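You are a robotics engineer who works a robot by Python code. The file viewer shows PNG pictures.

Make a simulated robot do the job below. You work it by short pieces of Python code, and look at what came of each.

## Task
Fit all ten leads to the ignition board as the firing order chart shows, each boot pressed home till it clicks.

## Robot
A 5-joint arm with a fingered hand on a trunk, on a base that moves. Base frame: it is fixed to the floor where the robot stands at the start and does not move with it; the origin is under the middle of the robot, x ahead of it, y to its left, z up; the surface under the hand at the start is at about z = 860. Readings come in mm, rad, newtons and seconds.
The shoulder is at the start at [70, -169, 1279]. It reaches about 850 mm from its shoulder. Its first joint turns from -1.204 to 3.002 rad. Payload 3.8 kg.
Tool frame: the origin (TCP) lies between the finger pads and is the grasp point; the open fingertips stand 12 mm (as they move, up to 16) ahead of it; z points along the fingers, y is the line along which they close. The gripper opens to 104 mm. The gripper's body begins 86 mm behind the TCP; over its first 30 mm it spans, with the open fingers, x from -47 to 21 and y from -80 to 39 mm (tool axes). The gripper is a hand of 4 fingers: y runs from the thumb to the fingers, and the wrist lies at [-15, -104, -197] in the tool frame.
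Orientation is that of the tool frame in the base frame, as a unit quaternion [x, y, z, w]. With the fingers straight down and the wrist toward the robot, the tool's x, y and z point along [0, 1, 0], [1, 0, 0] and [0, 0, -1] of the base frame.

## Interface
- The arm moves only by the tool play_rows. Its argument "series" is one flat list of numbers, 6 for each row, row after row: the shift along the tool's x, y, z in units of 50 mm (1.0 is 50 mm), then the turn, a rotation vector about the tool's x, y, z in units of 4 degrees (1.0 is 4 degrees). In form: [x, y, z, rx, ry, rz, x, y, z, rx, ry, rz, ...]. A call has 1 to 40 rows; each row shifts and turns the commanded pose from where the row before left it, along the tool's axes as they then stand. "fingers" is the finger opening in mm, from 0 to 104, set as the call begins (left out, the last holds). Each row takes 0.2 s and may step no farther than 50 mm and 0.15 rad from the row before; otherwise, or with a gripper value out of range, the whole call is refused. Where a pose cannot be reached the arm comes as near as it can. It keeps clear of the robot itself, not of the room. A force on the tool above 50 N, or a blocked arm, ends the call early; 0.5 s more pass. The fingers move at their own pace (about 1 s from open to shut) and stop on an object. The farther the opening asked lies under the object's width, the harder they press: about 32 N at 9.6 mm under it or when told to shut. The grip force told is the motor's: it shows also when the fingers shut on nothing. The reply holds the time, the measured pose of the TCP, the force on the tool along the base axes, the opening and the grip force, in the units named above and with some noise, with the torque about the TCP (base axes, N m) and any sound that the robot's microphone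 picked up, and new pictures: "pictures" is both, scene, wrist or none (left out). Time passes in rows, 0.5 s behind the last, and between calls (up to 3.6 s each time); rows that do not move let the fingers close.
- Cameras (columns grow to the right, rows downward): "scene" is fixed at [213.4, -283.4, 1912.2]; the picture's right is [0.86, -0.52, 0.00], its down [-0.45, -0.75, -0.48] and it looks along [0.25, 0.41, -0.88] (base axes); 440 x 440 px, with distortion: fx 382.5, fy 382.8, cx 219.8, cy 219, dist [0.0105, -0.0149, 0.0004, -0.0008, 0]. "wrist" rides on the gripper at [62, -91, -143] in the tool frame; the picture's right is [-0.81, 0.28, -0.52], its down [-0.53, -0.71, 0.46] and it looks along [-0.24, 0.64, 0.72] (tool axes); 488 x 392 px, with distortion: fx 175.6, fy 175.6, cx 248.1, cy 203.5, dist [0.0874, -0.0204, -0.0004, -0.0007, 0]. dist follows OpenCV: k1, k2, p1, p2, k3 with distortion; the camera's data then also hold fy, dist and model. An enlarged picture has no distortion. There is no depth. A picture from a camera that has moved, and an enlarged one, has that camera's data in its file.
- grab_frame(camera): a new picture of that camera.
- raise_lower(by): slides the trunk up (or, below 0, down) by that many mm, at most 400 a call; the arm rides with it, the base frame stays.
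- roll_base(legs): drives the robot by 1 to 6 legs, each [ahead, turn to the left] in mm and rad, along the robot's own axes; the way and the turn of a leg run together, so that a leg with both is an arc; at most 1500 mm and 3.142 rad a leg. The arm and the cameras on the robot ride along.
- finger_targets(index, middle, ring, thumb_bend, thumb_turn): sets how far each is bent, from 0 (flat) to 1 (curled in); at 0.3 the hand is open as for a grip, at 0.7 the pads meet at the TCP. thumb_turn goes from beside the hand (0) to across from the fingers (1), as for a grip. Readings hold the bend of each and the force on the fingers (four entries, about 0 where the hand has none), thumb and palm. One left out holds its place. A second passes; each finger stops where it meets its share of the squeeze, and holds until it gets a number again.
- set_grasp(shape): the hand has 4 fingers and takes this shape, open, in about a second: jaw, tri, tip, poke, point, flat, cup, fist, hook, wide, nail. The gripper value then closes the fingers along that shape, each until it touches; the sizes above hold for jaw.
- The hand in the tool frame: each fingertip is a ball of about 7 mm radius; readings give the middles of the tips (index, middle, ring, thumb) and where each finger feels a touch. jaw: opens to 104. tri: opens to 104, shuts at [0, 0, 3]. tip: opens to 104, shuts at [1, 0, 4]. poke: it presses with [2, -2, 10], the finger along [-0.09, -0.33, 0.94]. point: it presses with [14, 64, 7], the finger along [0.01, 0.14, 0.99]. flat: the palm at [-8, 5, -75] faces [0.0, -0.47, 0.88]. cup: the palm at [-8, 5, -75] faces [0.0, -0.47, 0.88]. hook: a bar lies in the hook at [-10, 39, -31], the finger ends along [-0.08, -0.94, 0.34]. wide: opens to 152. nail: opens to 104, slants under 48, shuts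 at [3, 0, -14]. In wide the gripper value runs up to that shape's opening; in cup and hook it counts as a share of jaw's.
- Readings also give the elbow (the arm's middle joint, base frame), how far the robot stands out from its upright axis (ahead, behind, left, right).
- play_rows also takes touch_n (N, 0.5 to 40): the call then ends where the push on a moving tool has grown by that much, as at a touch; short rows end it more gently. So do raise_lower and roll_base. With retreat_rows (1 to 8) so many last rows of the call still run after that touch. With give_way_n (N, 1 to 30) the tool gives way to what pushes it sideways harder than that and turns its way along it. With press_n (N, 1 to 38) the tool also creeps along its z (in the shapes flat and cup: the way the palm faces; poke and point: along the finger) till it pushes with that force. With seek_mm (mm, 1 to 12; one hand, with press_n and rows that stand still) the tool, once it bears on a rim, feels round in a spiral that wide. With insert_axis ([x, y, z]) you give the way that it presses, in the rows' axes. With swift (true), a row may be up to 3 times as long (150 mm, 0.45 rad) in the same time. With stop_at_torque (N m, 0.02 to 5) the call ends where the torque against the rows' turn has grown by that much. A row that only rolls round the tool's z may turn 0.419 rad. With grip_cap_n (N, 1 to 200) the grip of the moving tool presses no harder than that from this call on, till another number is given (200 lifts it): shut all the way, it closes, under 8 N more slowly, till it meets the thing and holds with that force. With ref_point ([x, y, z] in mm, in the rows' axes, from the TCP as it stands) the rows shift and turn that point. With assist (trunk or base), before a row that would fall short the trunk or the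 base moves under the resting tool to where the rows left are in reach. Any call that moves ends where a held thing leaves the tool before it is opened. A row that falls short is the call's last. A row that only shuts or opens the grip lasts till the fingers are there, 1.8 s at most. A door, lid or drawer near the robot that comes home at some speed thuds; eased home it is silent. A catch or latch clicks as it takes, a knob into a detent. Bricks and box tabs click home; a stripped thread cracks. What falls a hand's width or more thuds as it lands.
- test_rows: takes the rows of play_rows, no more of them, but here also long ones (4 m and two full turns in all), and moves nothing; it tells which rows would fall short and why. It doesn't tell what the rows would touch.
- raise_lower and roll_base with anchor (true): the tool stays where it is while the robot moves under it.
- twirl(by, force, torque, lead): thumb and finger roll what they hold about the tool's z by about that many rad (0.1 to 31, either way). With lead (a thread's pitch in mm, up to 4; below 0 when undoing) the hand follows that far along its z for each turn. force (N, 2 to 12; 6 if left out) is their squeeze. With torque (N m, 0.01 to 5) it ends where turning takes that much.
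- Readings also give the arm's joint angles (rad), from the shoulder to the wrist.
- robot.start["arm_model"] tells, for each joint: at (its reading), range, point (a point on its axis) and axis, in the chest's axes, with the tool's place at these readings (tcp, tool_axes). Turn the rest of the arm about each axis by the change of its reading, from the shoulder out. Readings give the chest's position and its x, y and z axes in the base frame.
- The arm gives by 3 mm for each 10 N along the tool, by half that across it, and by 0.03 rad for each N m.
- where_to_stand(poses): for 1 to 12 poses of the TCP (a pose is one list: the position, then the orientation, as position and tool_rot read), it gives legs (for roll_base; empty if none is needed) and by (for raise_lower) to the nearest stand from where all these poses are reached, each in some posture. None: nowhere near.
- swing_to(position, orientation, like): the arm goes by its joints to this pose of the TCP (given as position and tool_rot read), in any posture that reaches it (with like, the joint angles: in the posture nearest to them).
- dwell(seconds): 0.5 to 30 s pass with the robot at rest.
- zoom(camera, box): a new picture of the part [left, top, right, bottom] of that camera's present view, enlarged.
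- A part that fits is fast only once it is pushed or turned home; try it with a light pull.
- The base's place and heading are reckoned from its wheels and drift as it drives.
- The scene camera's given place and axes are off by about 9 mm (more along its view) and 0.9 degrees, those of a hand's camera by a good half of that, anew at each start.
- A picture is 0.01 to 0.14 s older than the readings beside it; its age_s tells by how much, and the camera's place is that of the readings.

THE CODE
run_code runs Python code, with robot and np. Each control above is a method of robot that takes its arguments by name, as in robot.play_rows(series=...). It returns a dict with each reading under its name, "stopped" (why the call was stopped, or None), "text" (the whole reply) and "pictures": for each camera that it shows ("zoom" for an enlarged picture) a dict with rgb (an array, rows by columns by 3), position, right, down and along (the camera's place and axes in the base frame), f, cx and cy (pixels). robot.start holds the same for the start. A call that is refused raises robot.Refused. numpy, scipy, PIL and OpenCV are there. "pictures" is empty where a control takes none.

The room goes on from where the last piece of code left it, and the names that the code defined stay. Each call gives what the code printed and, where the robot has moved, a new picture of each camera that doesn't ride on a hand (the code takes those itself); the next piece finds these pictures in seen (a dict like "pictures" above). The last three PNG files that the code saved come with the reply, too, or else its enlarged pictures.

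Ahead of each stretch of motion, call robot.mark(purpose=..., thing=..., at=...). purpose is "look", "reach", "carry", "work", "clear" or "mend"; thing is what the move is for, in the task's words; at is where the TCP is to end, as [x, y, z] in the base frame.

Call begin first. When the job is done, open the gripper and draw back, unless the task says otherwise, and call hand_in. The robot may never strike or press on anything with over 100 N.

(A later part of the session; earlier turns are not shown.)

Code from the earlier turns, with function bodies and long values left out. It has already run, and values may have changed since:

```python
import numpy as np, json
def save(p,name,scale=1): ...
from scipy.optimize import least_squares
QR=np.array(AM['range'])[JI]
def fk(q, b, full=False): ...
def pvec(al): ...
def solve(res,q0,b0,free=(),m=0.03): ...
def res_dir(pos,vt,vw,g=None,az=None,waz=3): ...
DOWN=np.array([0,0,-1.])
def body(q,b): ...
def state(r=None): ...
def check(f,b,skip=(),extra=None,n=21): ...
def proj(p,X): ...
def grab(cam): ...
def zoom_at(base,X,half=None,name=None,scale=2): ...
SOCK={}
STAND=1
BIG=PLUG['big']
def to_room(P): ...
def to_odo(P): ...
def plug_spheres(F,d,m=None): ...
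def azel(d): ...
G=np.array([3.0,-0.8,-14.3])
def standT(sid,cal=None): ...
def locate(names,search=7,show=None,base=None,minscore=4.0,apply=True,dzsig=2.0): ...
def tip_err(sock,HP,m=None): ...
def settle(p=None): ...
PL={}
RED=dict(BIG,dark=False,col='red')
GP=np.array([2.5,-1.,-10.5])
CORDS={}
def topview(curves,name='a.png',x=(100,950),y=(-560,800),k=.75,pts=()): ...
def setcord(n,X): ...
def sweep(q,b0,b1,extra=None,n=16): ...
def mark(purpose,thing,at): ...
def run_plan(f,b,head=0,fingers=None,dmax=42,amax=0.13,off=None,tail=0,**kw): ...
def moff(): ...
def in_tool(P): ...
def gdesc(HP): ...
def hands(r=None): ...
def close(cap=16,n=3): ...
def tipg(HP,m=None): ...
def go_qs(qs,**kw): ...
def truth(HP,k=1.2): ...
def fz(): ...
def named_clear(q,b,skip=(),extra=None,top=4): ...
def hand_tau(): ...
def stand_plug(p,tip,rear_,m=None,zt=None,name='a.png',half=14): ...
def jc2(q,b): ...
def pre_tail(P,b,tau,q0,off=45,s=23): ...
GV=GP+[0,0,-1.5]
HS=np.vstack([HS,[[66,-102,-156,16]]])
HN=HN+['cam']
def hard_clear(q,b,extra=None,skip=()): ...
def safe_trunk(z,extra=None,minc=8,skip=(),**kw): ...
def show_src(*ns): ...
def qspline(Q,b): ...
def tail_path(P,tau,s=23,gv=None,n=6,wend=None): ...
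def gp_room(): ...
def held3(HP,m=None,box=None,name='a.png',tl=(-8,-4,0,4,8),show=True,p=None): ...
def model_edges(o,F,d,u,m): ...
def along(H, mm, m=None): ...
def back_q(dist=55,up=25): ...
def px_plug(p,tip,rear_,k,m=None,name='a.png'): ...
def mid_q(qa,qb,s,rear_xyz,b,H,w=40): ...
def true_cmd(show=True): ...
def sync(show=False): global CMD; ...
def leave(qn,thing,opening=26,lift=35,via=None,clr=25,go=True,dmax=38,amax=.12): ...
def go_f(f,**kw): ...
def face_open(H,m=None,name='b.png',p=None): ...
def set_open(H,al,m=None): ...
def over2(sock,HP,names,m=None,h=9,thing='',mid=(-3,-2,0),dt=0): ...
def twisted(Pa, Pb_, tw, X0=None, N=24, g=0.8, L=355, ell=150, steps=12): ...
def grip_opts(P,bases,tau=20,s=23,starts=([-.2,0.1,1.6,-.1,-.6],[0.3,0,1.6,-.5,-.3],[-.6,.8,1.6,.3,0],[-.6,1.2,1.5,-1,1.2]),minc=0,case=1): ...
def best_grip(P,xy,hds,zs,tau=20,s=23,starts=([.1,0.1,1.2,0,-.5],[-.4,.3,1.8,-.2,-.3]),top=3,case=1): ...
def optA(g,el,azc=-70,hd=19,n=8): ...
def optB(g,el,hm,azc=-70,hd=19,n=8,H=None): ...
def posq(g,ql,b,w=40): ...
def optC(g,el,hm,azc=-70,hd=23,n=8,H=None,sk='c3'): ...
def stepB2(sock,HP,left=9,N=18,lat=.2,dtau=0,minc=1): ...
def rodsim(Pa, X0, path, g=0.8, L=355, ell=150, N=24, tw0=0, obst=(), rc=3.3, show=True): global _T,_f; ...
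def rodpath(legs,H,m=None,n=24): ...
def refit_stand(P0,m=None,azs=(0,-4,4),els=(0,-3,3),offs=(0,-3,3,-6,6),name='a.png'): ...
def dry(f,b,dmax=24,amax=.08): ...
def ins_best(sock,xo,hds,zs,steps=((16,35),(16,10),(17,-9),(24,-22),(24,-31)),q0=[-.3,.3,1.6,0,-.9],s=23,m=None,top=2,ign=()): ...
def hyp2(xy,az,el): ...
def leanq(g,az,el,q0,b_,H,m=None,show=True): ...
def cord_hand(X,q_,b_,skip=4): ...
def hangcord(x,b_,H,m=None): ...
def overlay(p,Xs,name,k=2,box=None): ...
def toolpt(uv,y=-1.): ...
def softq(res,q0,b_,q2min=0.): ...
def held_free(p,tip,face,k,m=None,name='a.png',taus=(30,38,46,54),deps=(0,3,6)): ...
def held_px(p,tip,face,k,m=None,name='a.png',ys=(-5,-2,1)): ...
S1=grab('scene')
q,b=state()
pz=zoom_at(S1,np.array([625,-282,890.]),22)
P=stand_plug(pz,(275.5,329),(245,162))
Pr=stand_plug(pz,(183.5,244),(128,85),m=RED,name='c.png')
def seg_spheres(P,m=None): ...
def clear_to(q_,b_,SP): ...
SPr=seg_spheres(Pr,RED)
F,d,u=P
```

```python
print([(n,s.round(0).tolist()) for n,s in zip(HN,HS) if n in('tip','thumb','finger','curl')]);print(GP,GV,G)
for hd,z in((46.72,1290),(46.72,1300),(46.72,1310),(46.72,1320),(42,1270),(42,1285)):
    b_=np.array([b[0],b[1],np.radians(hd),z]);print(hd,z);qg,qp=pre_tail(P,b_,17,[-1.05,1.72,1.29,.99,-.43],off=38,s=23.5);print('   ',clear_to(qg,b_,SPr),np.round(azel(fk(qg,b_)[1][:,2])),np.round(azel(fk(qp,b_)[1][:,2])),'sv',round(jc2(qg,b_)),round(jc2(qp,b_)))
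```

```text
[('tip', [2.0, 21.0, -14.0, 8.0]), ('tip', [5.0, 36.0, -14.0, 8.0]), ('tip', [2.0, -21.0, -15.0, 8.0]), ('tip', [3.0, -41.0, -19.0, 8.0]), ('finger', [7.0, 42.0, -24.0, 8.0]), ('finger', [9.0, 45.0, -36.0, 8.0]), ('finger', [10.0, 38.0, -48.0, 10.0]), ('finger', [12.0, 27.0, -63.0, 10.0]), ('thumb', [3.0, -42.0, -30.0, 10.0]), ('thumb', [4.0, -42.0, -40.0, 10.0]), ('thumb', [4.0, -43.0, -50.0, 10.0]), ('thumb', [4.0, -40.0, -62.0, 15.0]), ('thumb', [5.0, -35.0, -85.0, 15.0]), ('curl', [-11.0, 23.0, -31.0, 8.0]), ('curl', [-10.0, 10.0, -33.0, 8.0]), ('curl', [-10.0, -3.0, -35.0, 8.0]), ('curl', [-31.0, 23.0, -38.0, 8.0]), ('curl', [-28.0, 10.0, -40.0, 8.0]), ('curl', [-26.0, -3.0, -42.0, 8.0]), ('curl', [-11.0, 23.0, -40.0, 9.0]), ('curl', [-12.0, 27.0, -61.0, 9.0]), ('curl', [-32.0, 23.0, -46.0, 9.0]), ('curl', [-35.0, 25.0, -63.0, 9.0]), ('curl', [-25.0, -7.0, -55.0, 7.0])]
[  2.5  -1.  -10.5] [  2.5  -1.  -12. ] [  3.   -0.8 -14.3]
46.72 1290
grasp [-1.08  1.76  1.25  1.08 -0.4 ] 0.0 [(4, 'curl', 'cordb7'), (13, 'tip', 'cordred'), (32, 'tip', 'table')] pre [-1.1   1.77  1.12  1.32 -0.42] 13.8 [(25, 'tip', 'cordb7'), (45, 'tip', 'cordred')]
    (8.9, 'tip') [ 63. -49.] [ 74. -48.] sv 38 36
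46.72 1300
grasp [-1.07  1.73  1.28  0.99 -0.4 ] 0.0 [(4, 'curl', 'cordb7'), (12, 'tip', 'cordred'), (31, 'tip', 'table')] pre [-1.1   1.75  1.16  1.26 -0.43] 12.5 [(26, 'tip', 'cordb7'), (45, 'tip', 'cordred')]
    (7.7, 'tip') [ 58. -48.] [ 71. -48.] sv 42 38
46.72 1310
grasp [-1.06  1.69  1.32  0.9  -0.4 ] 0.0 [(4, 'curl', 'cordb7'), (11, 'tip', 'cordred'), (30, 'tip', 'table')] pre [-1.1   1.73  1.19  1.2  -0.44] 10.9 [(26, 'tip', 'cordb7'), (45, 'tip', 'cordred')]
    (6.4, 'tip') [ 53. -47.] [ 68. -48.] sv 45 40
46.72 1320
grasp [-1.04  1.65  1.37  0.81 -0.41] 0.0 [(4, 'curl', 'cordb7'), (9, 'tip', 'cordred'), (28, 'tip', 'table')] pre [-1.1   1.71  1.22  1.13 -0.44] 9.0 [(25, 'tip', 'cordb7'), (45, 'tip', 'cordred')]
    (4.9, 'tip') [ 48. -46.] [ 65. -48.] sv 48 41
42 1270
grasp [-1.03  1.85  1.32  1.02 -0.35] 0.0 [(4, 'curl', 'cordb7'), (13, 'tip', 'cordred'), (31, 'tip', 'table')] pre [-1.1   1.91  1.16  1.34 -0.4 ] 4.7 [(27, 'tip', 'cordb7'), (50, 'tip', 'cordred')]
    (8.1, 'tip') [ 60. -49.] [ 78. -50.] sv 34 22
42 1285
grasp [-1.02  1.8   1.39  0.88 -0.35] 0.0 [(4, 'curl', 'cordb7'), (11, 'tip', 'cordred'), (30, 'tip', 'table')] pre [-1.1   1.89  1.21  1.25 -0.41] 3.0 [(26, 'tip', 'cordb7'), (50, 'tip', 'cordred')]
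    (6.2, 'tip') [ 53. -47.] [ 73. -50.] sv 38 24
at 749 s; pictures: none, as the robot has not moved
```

```python
PL['b7T']=P;PL['redT']=Pr
def pre_soft(P,b,qg,off=38,s=23.5,w=30,mg=.07):
    F,d,u=P;g=to_odo(F-d*s)
    def f(x): t_,R_=fk(x,b);return np.r_[R_.T@(g-t_)-GV-[0,0,off],w*(x-qg)]
    x=least_squares(f,np.clip(qg,QR[:,0]+mg+.001,QR[:,1]-mg-.001),bounds=(QR[:,0]+mg,QR[:,1]-mg)).x;t_,R_=fk(x,b);vv=R_.T@standT(STAND)[0].T@d
    print('pre',x,f(x)[:3].round(1),'tau %.0f dy %.2f'%(np.degrees(np.arctan2(vv[2],vv[0])),vv[1]),np.round(azel(R_[:,2])),named_clear(x,b,(),None,3));return x
sync();q,b=state();ZG=1302;bg=b.copy();bg[3]=ZG
qg,_=pre_tail(P,bg,17,[-1.05,1.72,1.29,.99,-.43],off=38,s=23.5);qp=pre_soft(P,bg,qg)
print('pre at high trunk',to_room(fk(qp,b)[0]+fk(qp,b)[1]@GP))
q1=back_q(28,3);q2=back_q(60,18);print(q1,q2,to_room(fk(q2,b)[0]+fk(q2,b)[1]@GP))
q3=posq([425,-150,1035],q2+(qp-q2)*.4,b);q4=posq([510,-285,1090],q2+(qp-q2)*.75,b);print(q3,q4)
f=qspline([q,q1,q2,q3,q4,qp],b)
for s in np.linspace(0,1,21): x=f(s);t_,R_=fk(x,b);print('%.2f'%s,to_room(t_+R_@GP).round(0),x,np.round(azel(R_[:,2])),named_clear(x,b,(),None,2))
print([hard_clear(qp,b+(bg-b)*s) for s in(0,.5,1)],sweep(qp,b,bg))
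show_src('run_plan','run_poses','moff')
```

```text
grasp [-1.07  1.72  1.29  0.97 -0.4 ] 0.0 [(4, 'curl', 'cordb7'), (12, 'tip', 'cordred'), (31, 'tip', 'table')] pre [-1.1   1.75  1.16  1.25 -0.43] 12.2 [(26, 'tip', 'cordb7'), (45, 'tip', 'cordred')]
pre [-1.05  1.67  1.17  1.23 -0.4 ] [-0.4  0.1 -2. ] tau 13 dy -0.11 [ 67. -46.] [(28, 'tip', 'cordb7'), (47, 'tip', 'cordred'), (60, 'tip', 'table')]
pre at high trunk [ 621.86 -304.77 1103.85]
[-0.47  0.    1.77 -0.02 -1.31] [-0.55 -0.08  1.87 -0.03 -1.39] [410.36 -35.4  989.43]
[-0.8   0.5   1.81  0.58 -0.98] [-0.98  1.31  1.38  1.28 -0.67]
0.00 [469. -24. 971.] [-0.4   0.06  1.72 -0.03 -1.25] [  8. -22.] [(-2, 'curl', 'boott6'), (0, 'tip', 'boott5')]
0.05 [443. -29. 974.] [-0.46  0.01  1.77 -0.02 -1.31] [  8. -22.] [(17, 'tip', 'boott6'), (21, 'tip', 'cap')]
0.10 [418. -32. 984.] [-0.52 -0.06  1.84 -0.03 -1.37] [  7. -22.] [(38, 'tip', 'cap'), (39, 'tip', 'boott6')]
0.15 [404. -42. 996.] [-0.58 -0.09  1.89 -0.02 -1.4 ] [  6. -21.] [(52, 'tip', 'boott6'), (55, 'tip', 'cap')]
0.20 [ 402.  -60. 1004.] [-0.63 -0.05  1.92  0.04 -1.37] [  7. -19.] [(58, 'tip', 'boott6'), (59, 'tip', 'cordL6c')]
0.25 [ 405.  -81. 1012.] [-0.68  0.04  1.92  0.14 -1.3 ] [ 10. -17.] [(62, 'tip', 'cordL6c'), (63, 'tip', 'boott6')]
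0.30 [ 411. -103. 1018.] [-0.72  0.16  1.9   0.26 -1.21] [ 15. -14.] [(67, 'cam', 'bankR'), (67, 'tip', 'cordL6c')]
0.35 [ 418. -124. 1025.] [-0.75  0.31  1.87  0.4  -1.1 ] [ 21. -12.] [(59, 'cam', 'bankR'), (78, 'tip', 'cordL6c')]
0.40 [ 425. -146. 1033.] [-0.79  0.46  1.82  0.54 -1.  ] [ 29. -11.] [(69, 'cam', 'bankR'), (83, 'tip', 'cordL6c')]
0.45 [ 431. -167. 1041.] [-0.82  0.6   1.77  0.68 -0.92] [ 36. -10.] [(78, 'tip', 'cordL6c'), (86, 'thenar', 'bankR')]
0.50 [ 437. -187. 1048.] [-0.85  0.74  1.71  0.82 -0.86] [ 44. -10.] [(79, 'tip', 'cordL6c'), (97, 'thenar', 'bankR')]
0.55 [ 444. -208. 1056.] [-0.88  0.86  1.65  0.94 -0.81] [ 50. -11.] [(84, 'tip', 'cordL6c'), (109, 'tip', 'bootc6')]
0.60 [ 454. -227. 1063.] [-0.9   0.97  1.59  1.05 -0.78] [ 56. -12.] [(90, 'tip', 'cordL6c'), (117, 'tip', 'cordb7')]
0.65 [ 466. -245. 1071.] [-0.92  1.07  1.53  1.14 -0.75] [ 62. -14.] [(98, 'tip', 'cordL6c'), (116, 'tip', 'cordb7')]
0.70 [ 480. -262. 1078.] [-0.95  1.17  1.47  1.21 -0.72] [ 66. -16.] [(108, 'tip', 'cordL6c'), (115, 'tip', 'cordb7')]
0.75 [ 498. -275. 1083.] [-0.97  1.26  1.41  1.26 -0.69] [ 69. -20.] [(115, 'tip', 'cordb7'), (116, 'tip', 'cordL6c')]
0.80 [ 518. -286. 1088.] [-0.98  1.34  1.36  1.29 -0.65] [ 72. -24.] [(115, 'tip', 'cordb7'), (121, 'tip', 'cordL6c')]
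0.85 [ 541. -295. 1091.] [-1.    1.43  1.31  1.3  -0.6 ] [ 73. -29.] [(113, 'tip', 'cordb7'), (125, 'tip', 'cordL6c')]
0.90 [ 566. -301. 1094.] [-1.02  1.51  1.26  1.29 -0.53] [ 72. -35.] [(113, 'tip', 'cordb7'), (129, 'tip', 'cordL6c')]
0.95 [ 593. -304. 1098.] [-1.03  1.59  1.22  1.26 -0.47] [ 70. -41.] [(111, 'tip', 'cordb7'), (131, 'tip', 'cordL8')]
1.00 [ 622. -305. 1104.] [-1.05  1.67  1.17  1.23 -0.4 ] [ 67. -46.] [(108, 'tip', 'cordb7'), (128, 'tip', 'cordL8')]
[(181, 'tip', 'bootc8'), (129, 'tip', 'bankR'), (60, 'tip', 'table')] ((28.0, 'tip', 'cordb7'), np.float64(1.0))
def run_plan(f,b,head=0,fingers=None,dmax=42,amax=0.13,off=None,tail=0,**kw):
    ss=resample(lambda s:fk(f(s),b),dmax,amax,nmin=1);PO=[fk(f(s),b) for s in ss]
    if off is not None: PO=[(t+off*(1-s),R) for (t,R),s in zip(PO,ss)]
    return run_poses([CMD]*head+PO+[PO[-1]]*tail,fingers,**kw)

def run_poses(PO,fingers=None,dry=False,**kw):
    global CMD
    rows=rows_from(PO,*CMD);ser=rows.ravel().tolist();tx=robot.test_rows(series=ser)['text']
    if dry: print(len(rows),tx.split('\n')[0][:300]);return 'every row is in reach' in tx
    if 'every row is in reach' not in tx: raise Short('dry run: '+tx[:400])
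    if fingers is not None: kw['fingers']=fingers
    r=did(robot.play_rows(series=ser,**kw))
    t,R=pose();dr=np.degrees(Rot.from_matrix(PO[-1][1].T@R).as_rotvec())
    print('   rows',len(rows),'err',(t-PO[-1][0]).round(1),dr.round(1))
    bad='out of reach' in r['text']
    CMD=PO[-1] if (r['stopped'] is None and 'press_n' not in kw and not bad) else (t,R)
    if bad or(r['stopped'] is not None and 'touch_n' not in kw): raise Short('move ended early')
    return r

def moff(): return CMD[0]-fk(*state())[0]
at 749 s; pictures: scene
```

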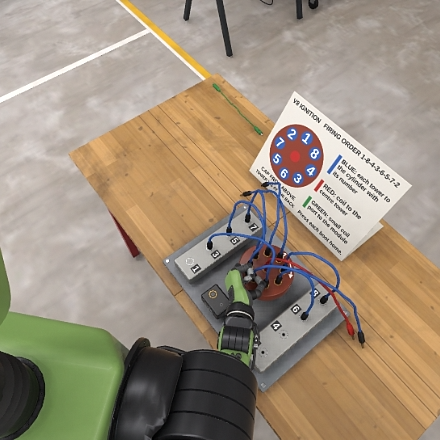

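```python
def posq2(g,ql,b,q2min,w=40):
    lo=QR[:,0]+.08;lo[1]=q2min;hi=QR[:,1]-.08
    return least_squares(lambda x:np.r_[to_room(fk(x,b)[0]+fk(x,b)[1]@GP)-np.array(g,float),(x-ql)*w],np.clip(ql,lo+.001,hi-.001),bounds=(lo,hi)).x
g0=to_room(fk(q,b)[0]+fk(q,b)[1]@GP);zh=fk(q,b)[1][:,2]*[1,1,0];zh=standT(STAND)[0]@zh/np.linalg.norm(zh)
q1=posq2(g0-zh*24+[0,0,3],q+[-.06,.03,.06,0,0],b,.09);q2=posq2(g0-zh*52+[0,-14,20],q1+[-.1,.1,.08,0,.03],b,.18)
q3=posq([440,-160,1040],q2+(qp-q2)*.38,b);q4=posq([525,-275,1088],q2+(qp-q2)*.75,b);print(q1,q2,q3,q4)
f=qspline([q,q1,q2,q3,q4,qp],b)
for s in np.r_[0,.015,.03,np.linspace(0.05,1,14)]: x=f(s);t_,R_=fk(x,b);print('%.2f'%s,to_room(t_+R_@GP).round(0),x,np.round(azel(R_[:,2])),named_clear(x,b,(),None,3))
run_plan(f,b,head=1,off=moff(),dmax=34,amax=.12,dry=True)
```

```text
[-0.47  0.09  1.79 -0.02 -0.98] [-0.58  0.18  1.9   0.01 -0.49] [-0.81  0.73  1.81  0.59 -0.45] [-0.96  1.37  1.39  1.22 -0.42]
0.00 [469. -24. 971.] [-0.4   0.06  1.72 -0.03 -1.25] [  8. -22.] [(-2, 'curl', 'boott6'), (0, 'tip', 'boott5'), (1, 'curl', 'cordL6c')]
0.01 [466. -28. 972.] [-0.42  0.07  1.74 -0.03 -1.2 ] [  9. -23.] [(0, 'curl', 'boott6'), (2, 'curl', 'cordL6c'), (2, 'tip', 'boott3')]
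0.03 [463. -31. 973.] [-0.43  0.07  1.75 -0.03 -1.14] [  9. -25.] [(1, 'tip', 'boott6'), (3, 'curl', 'cordL6c'), (4, 'tip', 'boott3')]
0.05 [459. -35. 975.] [-0.45  0.08  1.77 -0.02 -1.06] [ 10. -27.] [(-1, 'tip', 'boott6'), (5, 'tip', 'cordL6c'), (8, 'tip', 'boott3')]
0.12 [444. -48. 983.] [-0.51  0.12  1.84 -0.02 -0.76] [ 14. -36.] [(9, 'tip', 'boott6'), (12, 'curl', 'cordL6c'), (26, 'tip', 'cap')]
0.20 [432. -64. 996.] [-0.58  0.18  1.9   0.01 -0.5 ] [ 21. -41.] [(23, 'tip', 'cordL6c'), (30, 'tip', 'boott6'), (40, 'tip', 'boott3')]
0.27 [ 430.  -87. 1009.] [-0.65  0.29  1.92  0.11 -0.38] [ 27. -40.] [(36, 'tip', 'cordL6c'), (51, 'tip', 'boott3'), (51, 'tip', 'boott6')]
0.34 [ 432. -115. 1020.] [-0.72  0.45  1.9   0.28 -0.37] [ 33. -35.] [(56, 'tip', 'cordL6c'), (66, 'tip', 'cordL3c'), (69, 'tip', 'boott3')]
0.42 [ 437. -143. 1032.] [-0.78  0.62  1.85  0.47 -0.42] [ 39. -30.] [(72, 'tip', 'cordL6c'), (82, 'tip', 'bootc6'), (88, 'tip', 'bankR')]
0.49 [ 444. -171. 1044.] [-0.83  0.79  1.78  0.67 -0.46] [ 47. -25.] [(67, 'tip', 'cordL6c'), (86, 'tip', 'bootc6'), (100, 'thenar', 'bankR')]
0.56 [ 454. -197. 1055.] [-0.87  0.95  1.69  0.85 -0.48] [ 55. -24.] [(70, 'tip', 'cordL6c'), (96, 'tip', 'bootc6'), (108, 'tip', 'cordb7')]
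0.63 [ 469. -223. 1065.] [-0.9   1.09  1.6   1.   -0.47] [ 62. -24.] [(77, 'tip', 'cordL6c'), (102, 'tip', 'cordb7'), (111, 'tip', 'bootc6')]
0.71 [ 490. -247. 1074.] [-0.92  1.21  1.51  1.12 -0.45] [ 67. -27.] [(91, 'tip', 'cordL6c'), (99, 'tip', 'cordb7'), (115, 'tip', 'cordred')]
0.78 [ 517. -268. 1083.] [-0.95  1.33  1.41  1.21 -0.43] [ 71. -31.] [(100, 'tip', 'cordb7'), (101, 'tip', 'cordL6c'), (119, 'tip', 'cordL8')]
0.85 [ 548. -285. 1090.] [-0.98  1.45  1.33  1.25 -0.41] [ 72. -36.] [(103, 'tip', 'cordb7'), (113, 'tip', 'cordL6c'), (125, 'tip', 'cordL8')]
0.93 [ 584. -298. 1096.] [-1.01  1.56  1.25  1.25 -0.4 ] [ 70. -41.] [(107, 'tip', 'cordb7'), (125, 'tip', 'cordL8'), (126, 'tip', 'cordL6c')]
1.00 [ 622. -305. 1104.] [-1.05  1.67  1.17  1.23 -0.4 ] [ 67. -46.] [(108, 'tip', 'cordb7'), (128, 'tip', 'cordL8'), (138, 'tip', 'cordred')]
22 every row is in reach
at 749 s; pictures: scene
```

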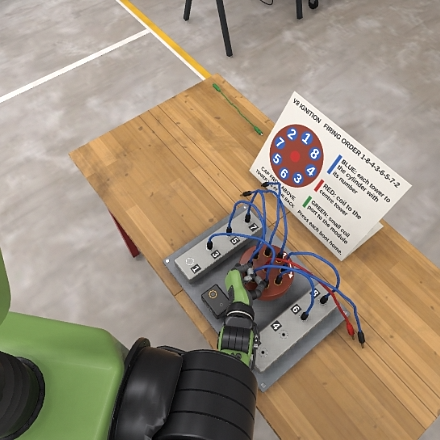

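```python
for qa in([-.45,.02,1.78,-.03,-1.28],[-.47,0,1.77,-.02,-1.31],[-.48,.02,1.83,-.05,-1.25],[-.50,.04,1.87,-.08,-1.2],[-.5,0,1.87,-.08,-1.25],[-.53,.05,1.93,-.1,-1.2],[-.56,.08,1.97,-.1,-1.15]):
    qa=np.array(qa);t_,R_=fk(qa,b);print(qa,to_room(t_+R_@GP).round(0),np.round(azel(R_[:,2])),named_clear(qa,b,(),None,2));go_qs([q+(qa-q)*s for s in(.5,1)],dry=True)
```

```text
[-0.45  0.02  1.78 -0.03 -1.28] [450. -26. 981.] [  8. -22.] [(11, 'tip', 'boott6'), (15, 'tip', 'cordL6c')]
2 every row is in reach
[-0.47  0.    1.77 -0.02 -1.31] [439. -31. 972.] [  8. -22.] [(19, 'tip', 'cap'), (20, 'tip', 'boott6')]
2 every row is in reach
[-0.48  0.02  1.83 -0.05 -1.25] [444. -31. 989.] [  8. -23.] [(15, 'tip', 'boott6'), (19, 'tip', 'cordL6c')]
2 every row is in reach
[-0.5   0.04  1.87 -0.08 -1.2 ] [444. -38. 995.] [  9. -24.] [(15, 'tip', 'boott6'), (17, 'tip', 'cordL6c')]
2 every row is in reach
[-0.5   0.    1.87 -0.08 -1.25] [436. -32. 995.] [  8. -24.] [(23, 'tip', 'boott6'), (26, 'tip', 'cordL6c')]
2 every row is in reach
[-0.53  0.05  1.93 -0.1  -1.2 ] [ 441.  -43. 1010.] [  9. -24.] [(19, 'tip', 'cordL6c'), (25, 'tip', 'boott6')]
2 every row is in reach
[-0.56  0.08  1.97 -0.1  -1.15] [ 439.  -51. 1019.] [ 10. -24.] [(21, 'tip', 'cordL6c'), (34, 'tip', 'boott6')]
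2 every row is in reach
at 749 s; pictures: scene
```

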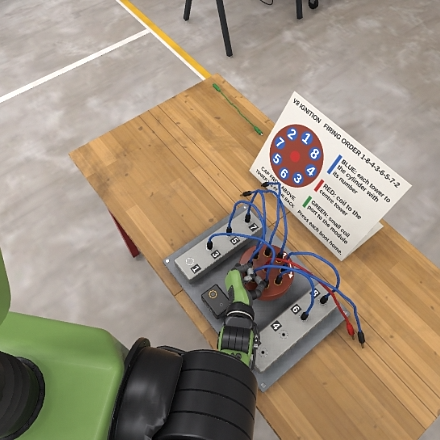

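```python
sync();q,b=state()
q1=np.array([-.455,.015,1.78,-.03,-1.285]);q2=np.array([-.55,.03,1.88,-.02,-1.26]);q3=posq([428,-150,1035],np.array([-.8,.55,1.83,.5,-.9]),b);q4=posq([520,-275,1088],np.array([-.97,1.33,1.39,1.2,-.62]),b)
f=qspline([q,q1,q2,q3,q4,qp],b)
for s in np.r_[0,.015,.03,np.linspace(0.05,1,12)]: x=f(s);t_,R_=fk(x,b);print('%.2f'%s,to_room(t_+R_@GP).round(0),x,np.round(azel(R_[:,2])),named_clear(x,b,(),None,2))
ok=run_plan(f,b,head=1,off=moff(),dmax=34,amax=.12,dry=True)
if ok and check(lambda s:f(.05+.95*s),b,(),None,31)[0][0][0]>8:
    mark('clear','let go of lead 6 and go on to lead 4',fk(qp,b)[0]);go_f(f,head=1,fingers=24,dmax=34)
    print(named_clear(state()[0],state()[1]));mark('reach',"lead 4's free boot",fk(qp,bg)[0]);safe_trunk(ZG);sync();print(named_clear(*state()))
    save(grab('wrist'),'c.png',2)
```

```text
0.00 [469. -24. 971.] [-0.4   0.06  1.72 -0.03 -1.25] [  8. -22.] [(-2, 'curl', 'boott6'), (0, 'tip', 'boott5')]
0.01 [461. -24. 974.] [-0.42  0.04  1.74 -0.03 -1.27] [  8. -22.] [(5, 'tip', 'boott6'), (7, 'tip', 'boott3')]
0.03 [454. -25. 976.] [-0.44  0.03  1.76 -0.03 -1.28] [  8. -22.] [(8, 'tip', 'boott6'), (14, 'tip', 'boott3')]
0.05 [446. -28. 980.] [-0.46  0.01  1.79 -0.03 -1.29] [  8. -22.] [(15, 'tip', 'boott6'), (19, 'tip', 'cordL6c')]
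0.14 [ 428.  -59. 1002.] [-0.58  0.05  1.91 -0.   -1.24] [  9. -21.] [(33, 'tip', 'boott6'), (34, 'tip', 'cordL6c')]
0.22 [ 424.  -93. 1018.] [-0.68  0.18  1.95  0.12 -1.13] [ 14. -19.] [(51, 'tip', 'cordL6c'), (57, 'tip', 'boott6')]
0.31 [ 425. -123. 1028.] [-0.76  0.36  1.91  0.31 -1.  ] [ 23. -17.] [(67, 'cam', 'bankR'), (73, 'tip', 'cordL6c')]
0.40 [ 429. -154. 1036.] [-0.81  0.56  1.84  0.54 -0.89] [ 33. -15.] [(78, 'tip', 'cordL6c'), (86, 'thenar', 'bankR')]
0.48 [ 437. -184. 1046.] [-0.86  0.76  1.75  0.75 -0.81] [ 44. -14.] [(77, 'tip', 'cordL6c'), (97, 'thenar', 'bankR')]
0.57 [ 452. -214. 1058.] [-0.9   0.94  1.64  0.95 -0.75] [ 54. -14.] [(82, 'tip', 'cordL6c'), (110, 'tip', 'bootc6')]
0.65 [ 474. -242. 1071.] [-0.93  1.12  1.54  1.1  -0.7 ] [ 63. -17.] [(92, 'tip', 'cordL6c'), (107, 'tip', 'cordb7')]
0.74 [ 504. -265. 1083.] [-0.95  1.28  1.44  1.21 -0.65] [ 69. -22.] [(104, 'tip', 'cordb7'), (105, 'tip', 'cordL6c')]
0.83 [ 539. -283. 1091.] [-0.98  1.42  1.34  1.27 -0.58] [ 72. -29.] [(105, 'tip', 'cordb7'), (115, 'tip', 'cordL6c')]
0.91 [ 579. -297. 1097.] [-1.02  1.55  1.25  1.26 -0.49] [ 71. -37.] [(109, 'tip', 'cordb7'), (126, 'tip', 'cordL6c')]
1.00 [ 622. -305. 1104.] [-1.05  1.67  1.17  1.23 -0.4 ] [ 67. -46.] [(108, 'tip', 'cordb7'), (128, 'tip', 'cordL8')]
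18 every row is in reach
t755 pos[ 613.2 -318.6 1097.8] q[-1.05  1.67  1.16  1.25 -0.4 ] b(20.7 -207.3 46.73 z1476.1) F[0.9, 0.0, 0.2] gap25.2 ff0.1  
   rows 18 err [-0.5  0.4 -0.8] [-0.2 -0.1  0.1]
[(109, 'tip', 'cordb7'), (129, 'tip', 'cordL8'), (139, 'tip', 'cordred'), (145, 'tip', 'cordL6c')]
trunk (61, 'tip', 'table')
t757 pos[ 613.2 -318.3  925.4] q[-1.05  1.67  1.17  1.24 -0.4 ] b(19.7 -205.7 46.73 z1302.8) F[0.1, 1.1, -0.1] gap25.2 ff0.1  
[(28, 'tip', 'cordb7'), (46, 'tip', 'cordred'), (61, 'tip', 'table'), (74, 'tip', 'plate')]
at 757 s; pictures: scene, c.png
```

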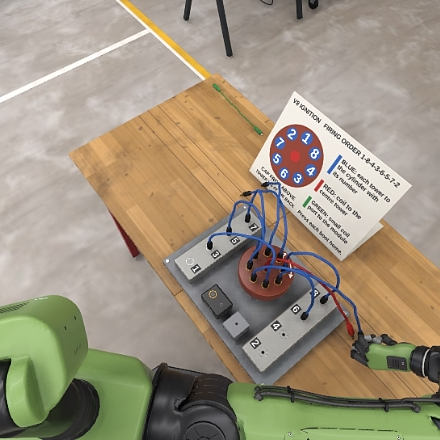

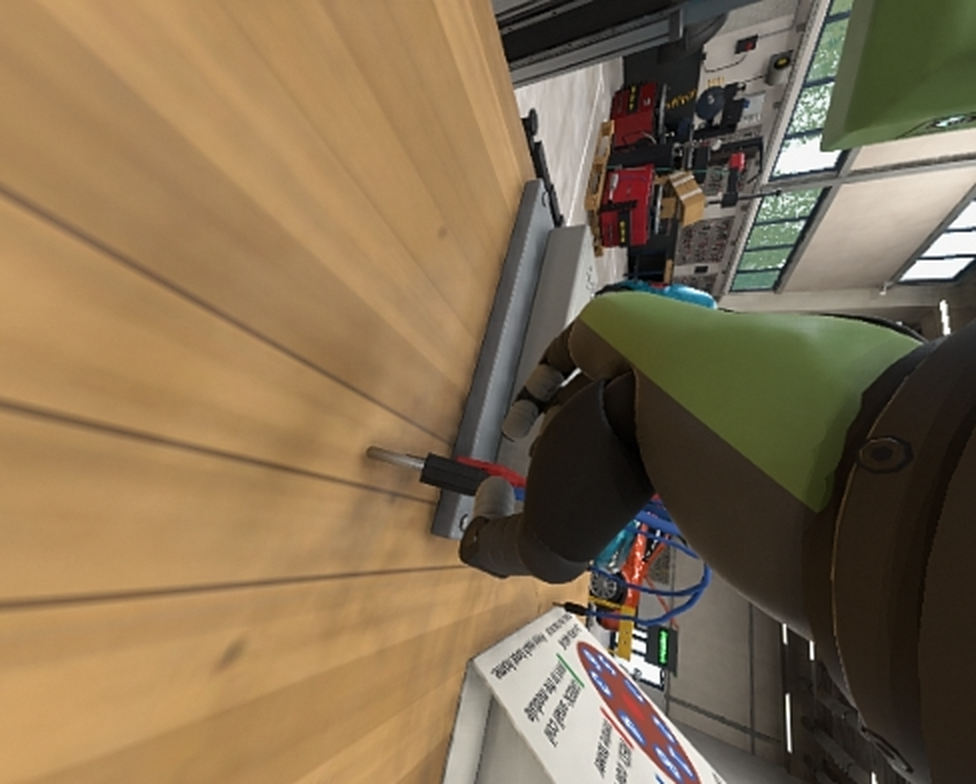

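```python
P=refit_stand(PL['b7T']);print(PL['b7T'][0],azel(PL['b7T'][1]))
qs=tail_path(P,17,23.5,gv=GV+[0,0,-1.2]);print([clear_to(x,state()[1],SPr) for x in qs]);go_qs(qs,dry=True)
```

```text
face [ 629.7  -295.25  885.95] az -86.5 el -58.5 fit 95/100 0.08 fc 1.0
[ 630.66 -295.32  885.1 ] (np.float64(-89.20315705525013), np.float64(-55.568336042160794))
[-1.04  1.67  1.2   1.17 -0.41] [ 0.4  1.5 27.4] tau 16 dy -0.09 [(22, 'tip', 'cordb7'), (37, 'tip', 'cordred')]
[-1.04  1.67  1.24  1.11 -0.42] [ 0.1  0.5 18.2] tau 17 dy -0.07 [(15, 'tip', 'cordb7'), (28, 'tip', 'cordred')]
[-1.04  1.67  1.27  1.04 -0.44] [-0.   0.  10.2] tau 17 dy -0.04 [(10, 'tip', 'cordb7'), (20, 'tip', 'cordred')]
[-1.04  1.67  1.29  0.99 -0.44] [-0.   0.   4.4] tau 17 dy -0.02 [(7, 'curl', 'cordb7'), (14, 'tip', 'cordred')]
[-1.04  1.67  1.3   0.96 -0.45] [-0.  -0.   1.1] tau 17 dy -0.00 [(4, 'curl', 'cordb7'), (11, 'tip', 'cordred')]
[-1.04  1.67  1.31  0.95 -0.45] [0. 0. 0.] tau 17 dy 0.00 [(3, 'curl', 'cordb7'), (10, 'tip', 'cordred')]
res 0.0 [ 67. -46.] [ 56. -44.]
[(32.3, 'tip'), (23.3, 'tip'), (15.5, 'tip'), (9.7, 'tip'), (6.5, 'tip'), (5.4, 'tip')]
6 every row is in reach
at 757 s; pictures: scene, a.png
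```

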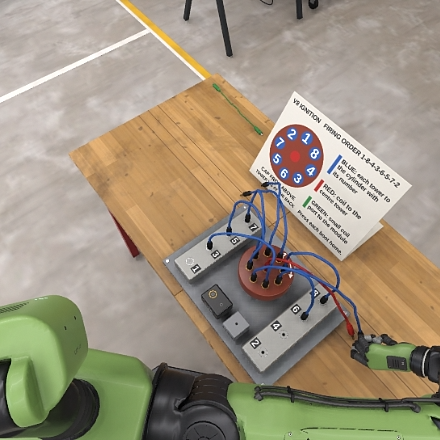

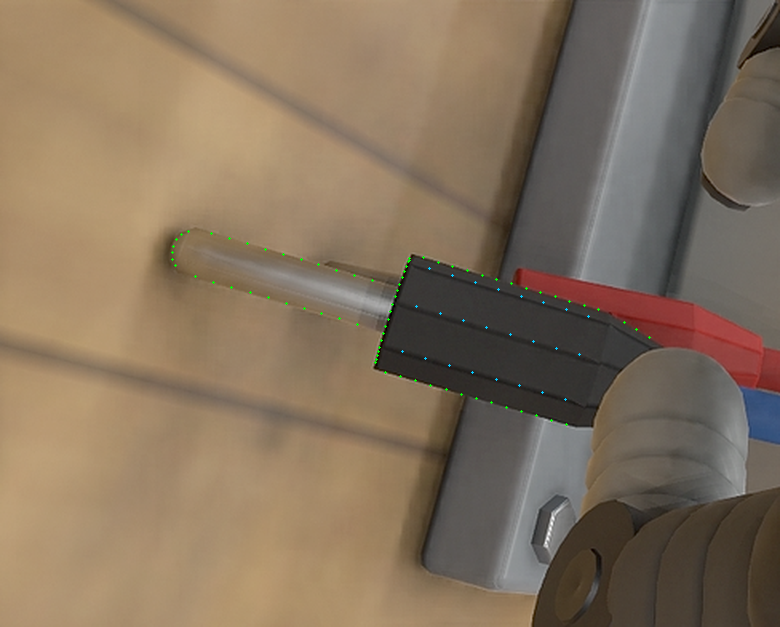

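```python
mark('reach',"lead 4's free boot",fk(qs[-1],state()[1])[0]);r=go_qs(qs,touch_n=6);hands();settle()
P2=refit_stand(P,azs=(0,),offs=(0,-2,2));show_src('in_tool');H=in_tool(P2);print(gdesc(H));print(gdesc(in_tool(P)))
```

```text
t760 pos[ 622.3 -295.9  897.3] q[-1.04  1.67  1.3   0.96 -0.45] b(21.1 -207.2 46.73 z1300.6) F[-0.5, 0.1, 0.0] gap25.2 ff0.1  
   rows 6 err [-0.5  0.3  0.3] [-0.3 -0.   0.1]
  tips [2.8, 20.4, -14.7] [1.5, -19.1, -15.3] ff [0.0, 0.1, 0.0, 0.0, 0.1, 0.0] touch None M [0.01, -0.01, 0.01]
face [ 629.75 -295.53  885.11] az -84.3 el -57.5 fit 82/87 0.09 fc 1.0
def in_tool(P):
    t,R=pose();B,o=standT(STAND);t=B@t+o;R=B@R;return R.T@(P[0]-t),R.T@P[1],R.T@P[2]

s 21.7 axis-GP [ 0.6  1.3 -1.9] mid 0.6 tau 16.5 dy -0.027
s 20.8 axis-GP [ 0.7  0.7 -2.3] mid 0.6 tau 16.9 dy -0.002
at 760 s; pictures: scene, a.png
```

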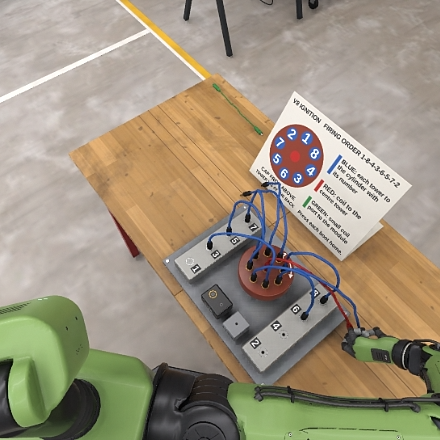

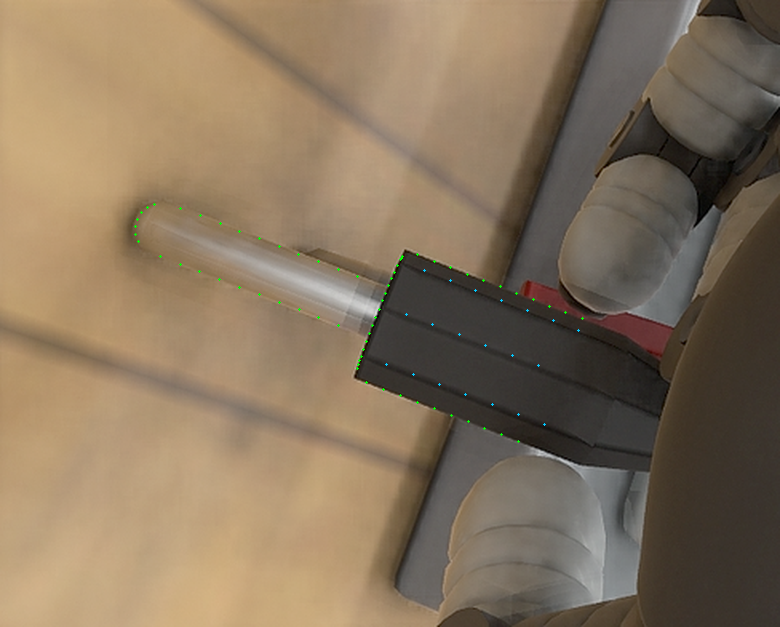

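```python
r=close(16,5);settle();HP=held3(H,tl=(-4,0,4),show=False);face_open(HP)
```

```text
t762 pos[ 622.  -295.8  897.3] q[-1.04  1.67  1.3   0.96 -0.45] b(21.0 -207.2 46.73 z1300.6) F[0.6, -0.3, -0.5] gap10.3 ff16.0  ['mean force: [0.07, 0.0, 0.04]']
  tips [2.8, 10.8, -13.4] [3.5, -13.3, -16.2] ff [14.4, 0.1, 0.1, 0.0, 14.6, 0.0] touch [[2.4, 7.3, -14.5], [3.2, -7.1, -15.3]] M [-0.02, 0.01, -0.04]
held s 22.0 axis-GP [ 1.1  0.9 -3.3] mid -1.2 tau 17.5 dy -0.056 tip [53.11 -3.    1.84] n 3
face opens -1.8 (model -2.3) shift 0.06 rms 0.015 n 45
at 762 s; pictures: scene, a.png, b.png
```

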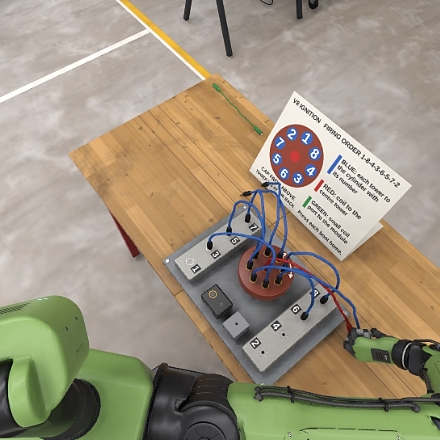

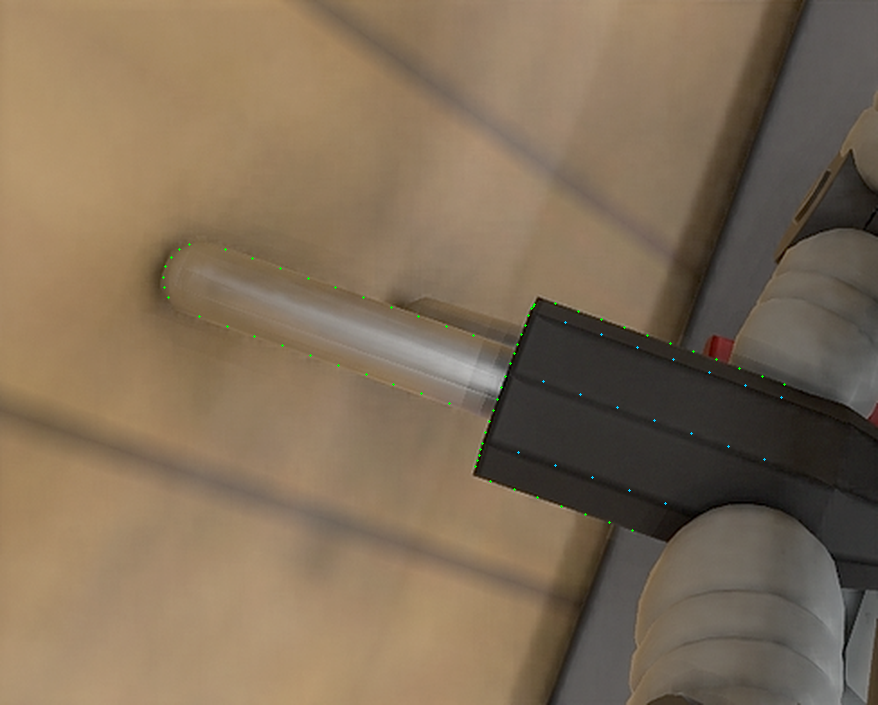

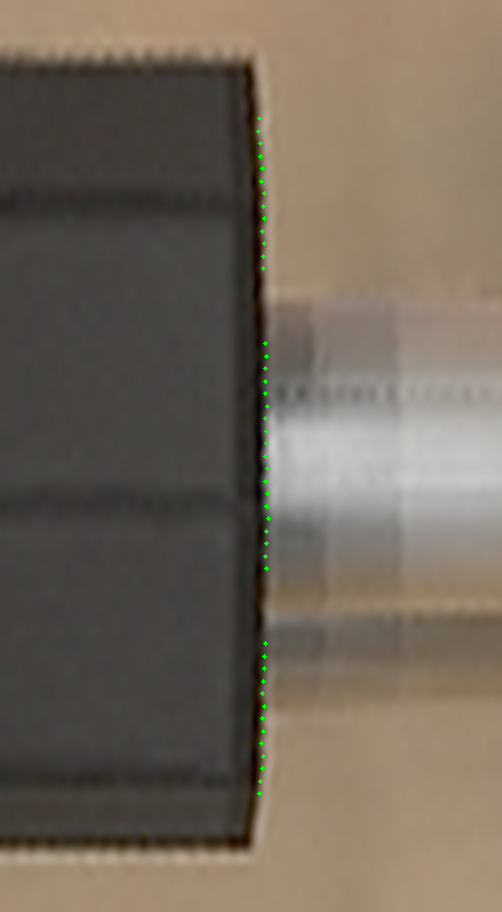

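```python
X0=CORDS['b7'].copy();setcord('b7',None);sock=SOCK['c4'];q,b=state();EX=plug_spheres(HP[0],HP[1])
b1=b.copy();b1[3]=1400
Ht=truth(HP)
def hover_q(sock,H,b_,q0,h=28,off=(0,0,0),m=None):
    qq,_,e=solve(res_dir(to_odo(sock+np.array(off,float))+[0,0,h],H[1],DOWN,g=tipg(H,m)),q0,b_,m=.05);print('hover',qq,'%.1f'%e,np.round(azel(fk(qq,b_)[1][:,2])),'sv%.0f'%jc2(qq,b_),named_clear(qq,b_,(),None,3));return qq
qh=hover_q(sock,Ht,b1,[-.87,.8,1.87,.36,-.8],28,(-2,-2,0))
qm1=posq([560,-275,1070],q+(qh-q)*.3,b1);qm2=posq([475,-225,1065],q+(qh-q)*.7,b1);qm3=posq([452,-188,1020],qh,b1)
f=qspline([q,qm1,qm2,qh],b1)
for s in np.linspace(0,1,13): x=f(s);t_,R_=fk(x,b1);print('%.2f'%s,to_room(t_+R_@GP).round(0),x,np.round(azel(R_@HP[1])),named_clear(x,b1,(),EX,2))
pa=rodpath([('b',q,b,b1),('q',f,b1)],HP,n=16)
o=rodsim(SOCK['t4']+[0,0,40],X0,pa,obst=('L6c','L8'))
print(o[-1][0].round(0)[::2].tolist())
topview([(x[0],(255,0,0)) for x in o[::3]],x=(300,750),y=(-380,100),k=1.6)
```

```text
hover [-0.92  1.12  1.78  0.79 -0.75] 0.0 [ 60. -17.] sv81 [(44, 'tip', 'cordL6c'), (51, 'tip', 'bootc6'), (64, 'thenar', 'bankR')]
0.00 [ 630. -281. 1002.] [-1.04  1.67  1.3   0.96 -0.45] [-83. -57.] [(57, 'tip', 'cordred'), (85, 'curl', 'cordL8')]
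0.08 [ 616. -279. 1019.] [-1.01  1.64  1.27  1.11 -0.47] [-85. -63.] [(69, 'tip', 'cordred'), (89, 'curl', 'cordL8')]
0.17 [ 602. -278. 1036.] [-0.99  1.62  1.24  1.25 -0.49] [-88. -69.] [(80, 'plug', 'cordred'), (97, 'tip', 'cordL8')]
0.25 [ 585. -276. 1051.] [-0.97  1.59  1.23  1.37 -0.51] [-94. -74.] [(86, 'plug', 'cordred'), (99, 'tip', 'cordL6c')]
0.33 [ 566. -273. 1063.] [-0.96  1.56  1.25  1.45 -0.54] [-104.  -79.] [(90, 'plug', 'cordred'), (99, 'tip', 'cordL6c')]
0.42 [ 544. -265. 1069.] [-0.95  1.53  1.3   1.49 -0.57] [-123.  -83.] [(94, 'plug', 'cordred'), (95, 'plug', 'cordL6c')]
0.50 [ 520. -253. 1070.] [-0.94  1.49  1.37  1.48 -0.61] [-162.  -85.] [(82, 'plug', 'cordL6c'), (93, 'tip', 'cordL8')]
0.58 [ 497. -239. 1068.] [-0.94  1.44  1.45  1.43 -0.65] [157. -85.] [(73, 'plug', 'cordL6c'), (85, 'plug', 'bootc6')]
0.67 [ 477. -223. 1062.] [-0.94  1.39  1.54  1.35 -0.69] [133. -84.] [(63, 'tip', 'cordL6c'), (79, 'plug', 'bootc6')]
0.75 [ 464. -209. 1051.] [-0.94  1.33  1.61  1.24 -0.71] [120. -84.] [(55, 'tip', 'cordL6c'), (74, 'plug', 'bootc6')]
0.83 [ 458. -198. 1037.] [-0.93  1.26  1.68  1.1  -0.73] [110. -85.] [(49, 'tip', 'cordL6c'), (63, 'plug', 'bankR')]
0.92 [ 456. -188. 1020.] [-0.93  1.19  1.73  0.95 -0.74] [101. -87.] [(45, 'tip', 'cordL6c'), (46, 'plug', 'bankR')]
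1.00 [ 456. -182. 1002.] [-0.92  1.12  1.78  0.79 -0.75] [-25. -90.] [(28, 'plug', 'bankR'), (44, 'tip', 'cordL6c')]
  rear [ 626. -274.  919.] twist 0 top 1066 self 108 M 0.003 gap 2 mid [ 584. -174. 1054.]
  rear [ 626. -274.  931.] twist 0 top 1072 self 109 M 0.002 gap 2 mid [ 582. -172. 1063.]
  rear [ 626. -274.  944.] twist -0 top 1078 self 109 M 0.002 gap 2 mid [ 581. -168. 1071.]
  rear [ 626. -274.  956.] twist -0 top 1083 self 110 M 0.002 gap 2 mid [ 580. -165. 1079.]
  rear [ 626. -274.  969.] twist -1 top 1089 self 110 M 0.002 gap 2 mid [ 578. -162. 1087.]
  rear [ 626. -274.  981.] twist -1 top 1095 self 111 M 0.001 gap 2 mid [ 577. -158. 1094.]
  rear [ 626. -274.  994.] twist -1 top 1100 self 111 M 0.002 gap 2 mid [ 575. -154. 1100.]
  rear [ 626. -274. 1006.] twist -2 top 1106 self 112 M 0.002 gap 2 mid [ 574. -151. 1106.]
  rear [ 626. -274. 1018.] twist -2 top 1111 self 112 M 0.003 gap 2 mid [ 572. -147. 1111.]
  rear [ 607. -274. 1045.] twist -18 top 1127 self 113 M 0.008 gap 2 mid [ 559. -143. 1124.]
  rear [ 584. -275. 1070.] twist -34 top 1143 self 112 M 0.013 gap 2 mid [ 545. -140. 1133.]
  rear [ 555. -270. 1085.] twist -53 top 1154 self 109 M 0.016 gap 2 mid [ 534. -134. 1140.]
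  rear [ 520. -256. 1088.] twist -74 top 1162 self 107 M 0.017 gap 3 mid [ 522. -125. 1145.]
  rear [ 486. -235. 1083.] twist -92 top 1164 self 107 M 0.015 gap 3 mid [ 509. -115. 1149.]
  rear [ 464. -214. 1069.] twist -102 top 1161 self 106 M 0.011 gap 3 mid [ 497. -106. 1149.]
  rear [ 455. -197. 1046.] twist -102 top 1153 self 104 M 0.005 gap 4 mid [ 490. -104. 1147.]
  rear [ 453. -185. 1020.] twist -98 top 1143 self 102 M 0.002 gap 4 mid [ 487. -107. 1141.]
  rear [ 453. -185. 1020.] twist -98 top 1143 self 102 M 0.002 gap 4 mid [ 487. -107. 1141.]
[[515.0, -64.0, 987.0], [515.0, -62.0, 1016.0], [513.0, -60.0, 1046.0], [510.0, -60.0, 1075.0], [505.0, -67.0, 1103.0], [497.0, -83.0, 1127.0], [487.0, -107.0, 1141.0], [477.0, -134.0, 1141.0], [467.0, -159.0, 1128.0], [460.0, -176.0, 1105.0], [456.0, -185.0, 1078.0], [454.0, -188.0, 1048.0], [453.0, -188.0, 1019.0]]
at 762 s; pictures: a.png
```

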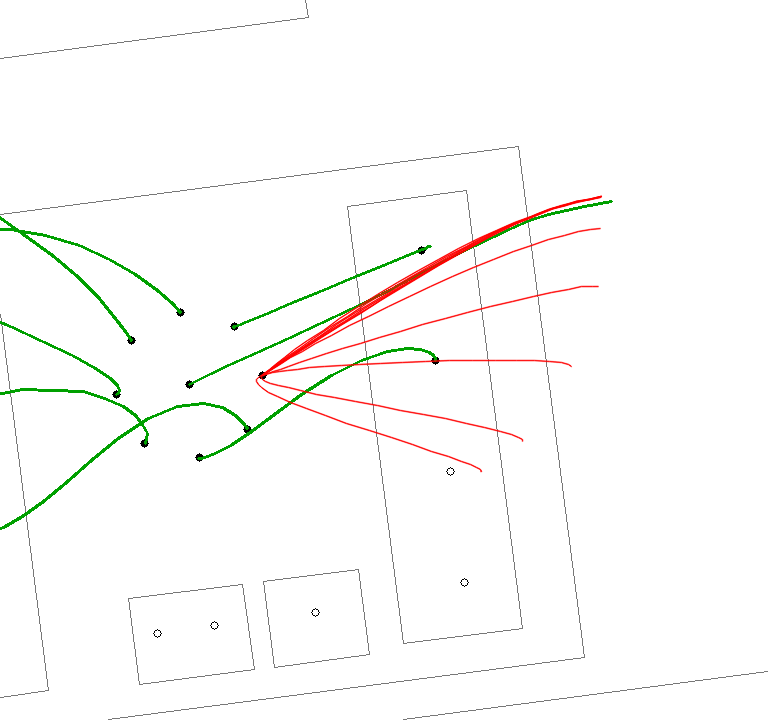

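```python
mark('carry','lead 4 to cylinder 4',fk(qh,b1)[0]);safe_trunk(1400);hands();sync();q,b=state()
f=qspline([q,qm1,qm2,qh],b);r=go_f(f,dmax=26,amax=.09);hands();settle()
HP=held3(HP,tl=(-3,0,3),show=False);face_open(HP)
locate(['c4','c2','gm'],dzsig=.8)
print('tip-socket',tip_err(sock,truth(HP)));print(fz(),hand_tau())
p=grab('wrist');save(p,'c.png',2)
```

```text
trunk (38, 'tip', 'table')
t764 pos[ 624.  -296.6  996.3] q[-1.04  1.67  1.3   0.96 -0.45] b(20.4 -206.5 46.73 z1402.9) F[1.2, 0.1, -0.6] gap10.3 ff16.4  
  tips [2.8, 10.8, -13.4] [3.5, -13.3, -16.2] ff [14.4, 0.1, 0.1, 0.0, 14.3, 0.0] touch [[2.9, 6.8, -13.7], [3.2, -6.6, -16.4]] M [-0.02, 0.01, 0.03]
t768 pos[ 455.4 -187.  1004.3] q[-0.92  1.12  1.78  0.79 -0.74] b(20.0 -206.3 46.73 z1403.0) F[-0.6, -0.6, -0.1] gap10.2 ff16.1  
   rows 15 err [ 1.4  1.7 -0.5] [-0.   0.2  0.2]
  tips [2.8, 10.8, -13.4] [3.5, -13.3, -16.2] ff [14.3, 0.1, 0.0, 0.0, 14.4, 0.0] touch [[2.5, 7.2, -14.2], [3.0, -7.8, -16.4]] M [0.0, 0.02, 0.0]
held s 22.3 axis-GP [ 1.1  0.7 -3.6] mid -1.2 tau 16.9 dy -0.051 tip [53.66 -2.92  1.06] n 1
face opens -2.2 (model -2.1) shift 0.01 rms 0.069 n 44
locate: shift [1.26 1.13 1.06] turn 0.06 {'c4': 0.07, 'c2': 0.09, 'gm': 0.49}
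tip-socket [-1.63 -1.87 30.84]
[-0.6 -0.6 -0.1] 17.674293654069633
at 768 s; pictures: scene, a.png, b.png, c.png
```

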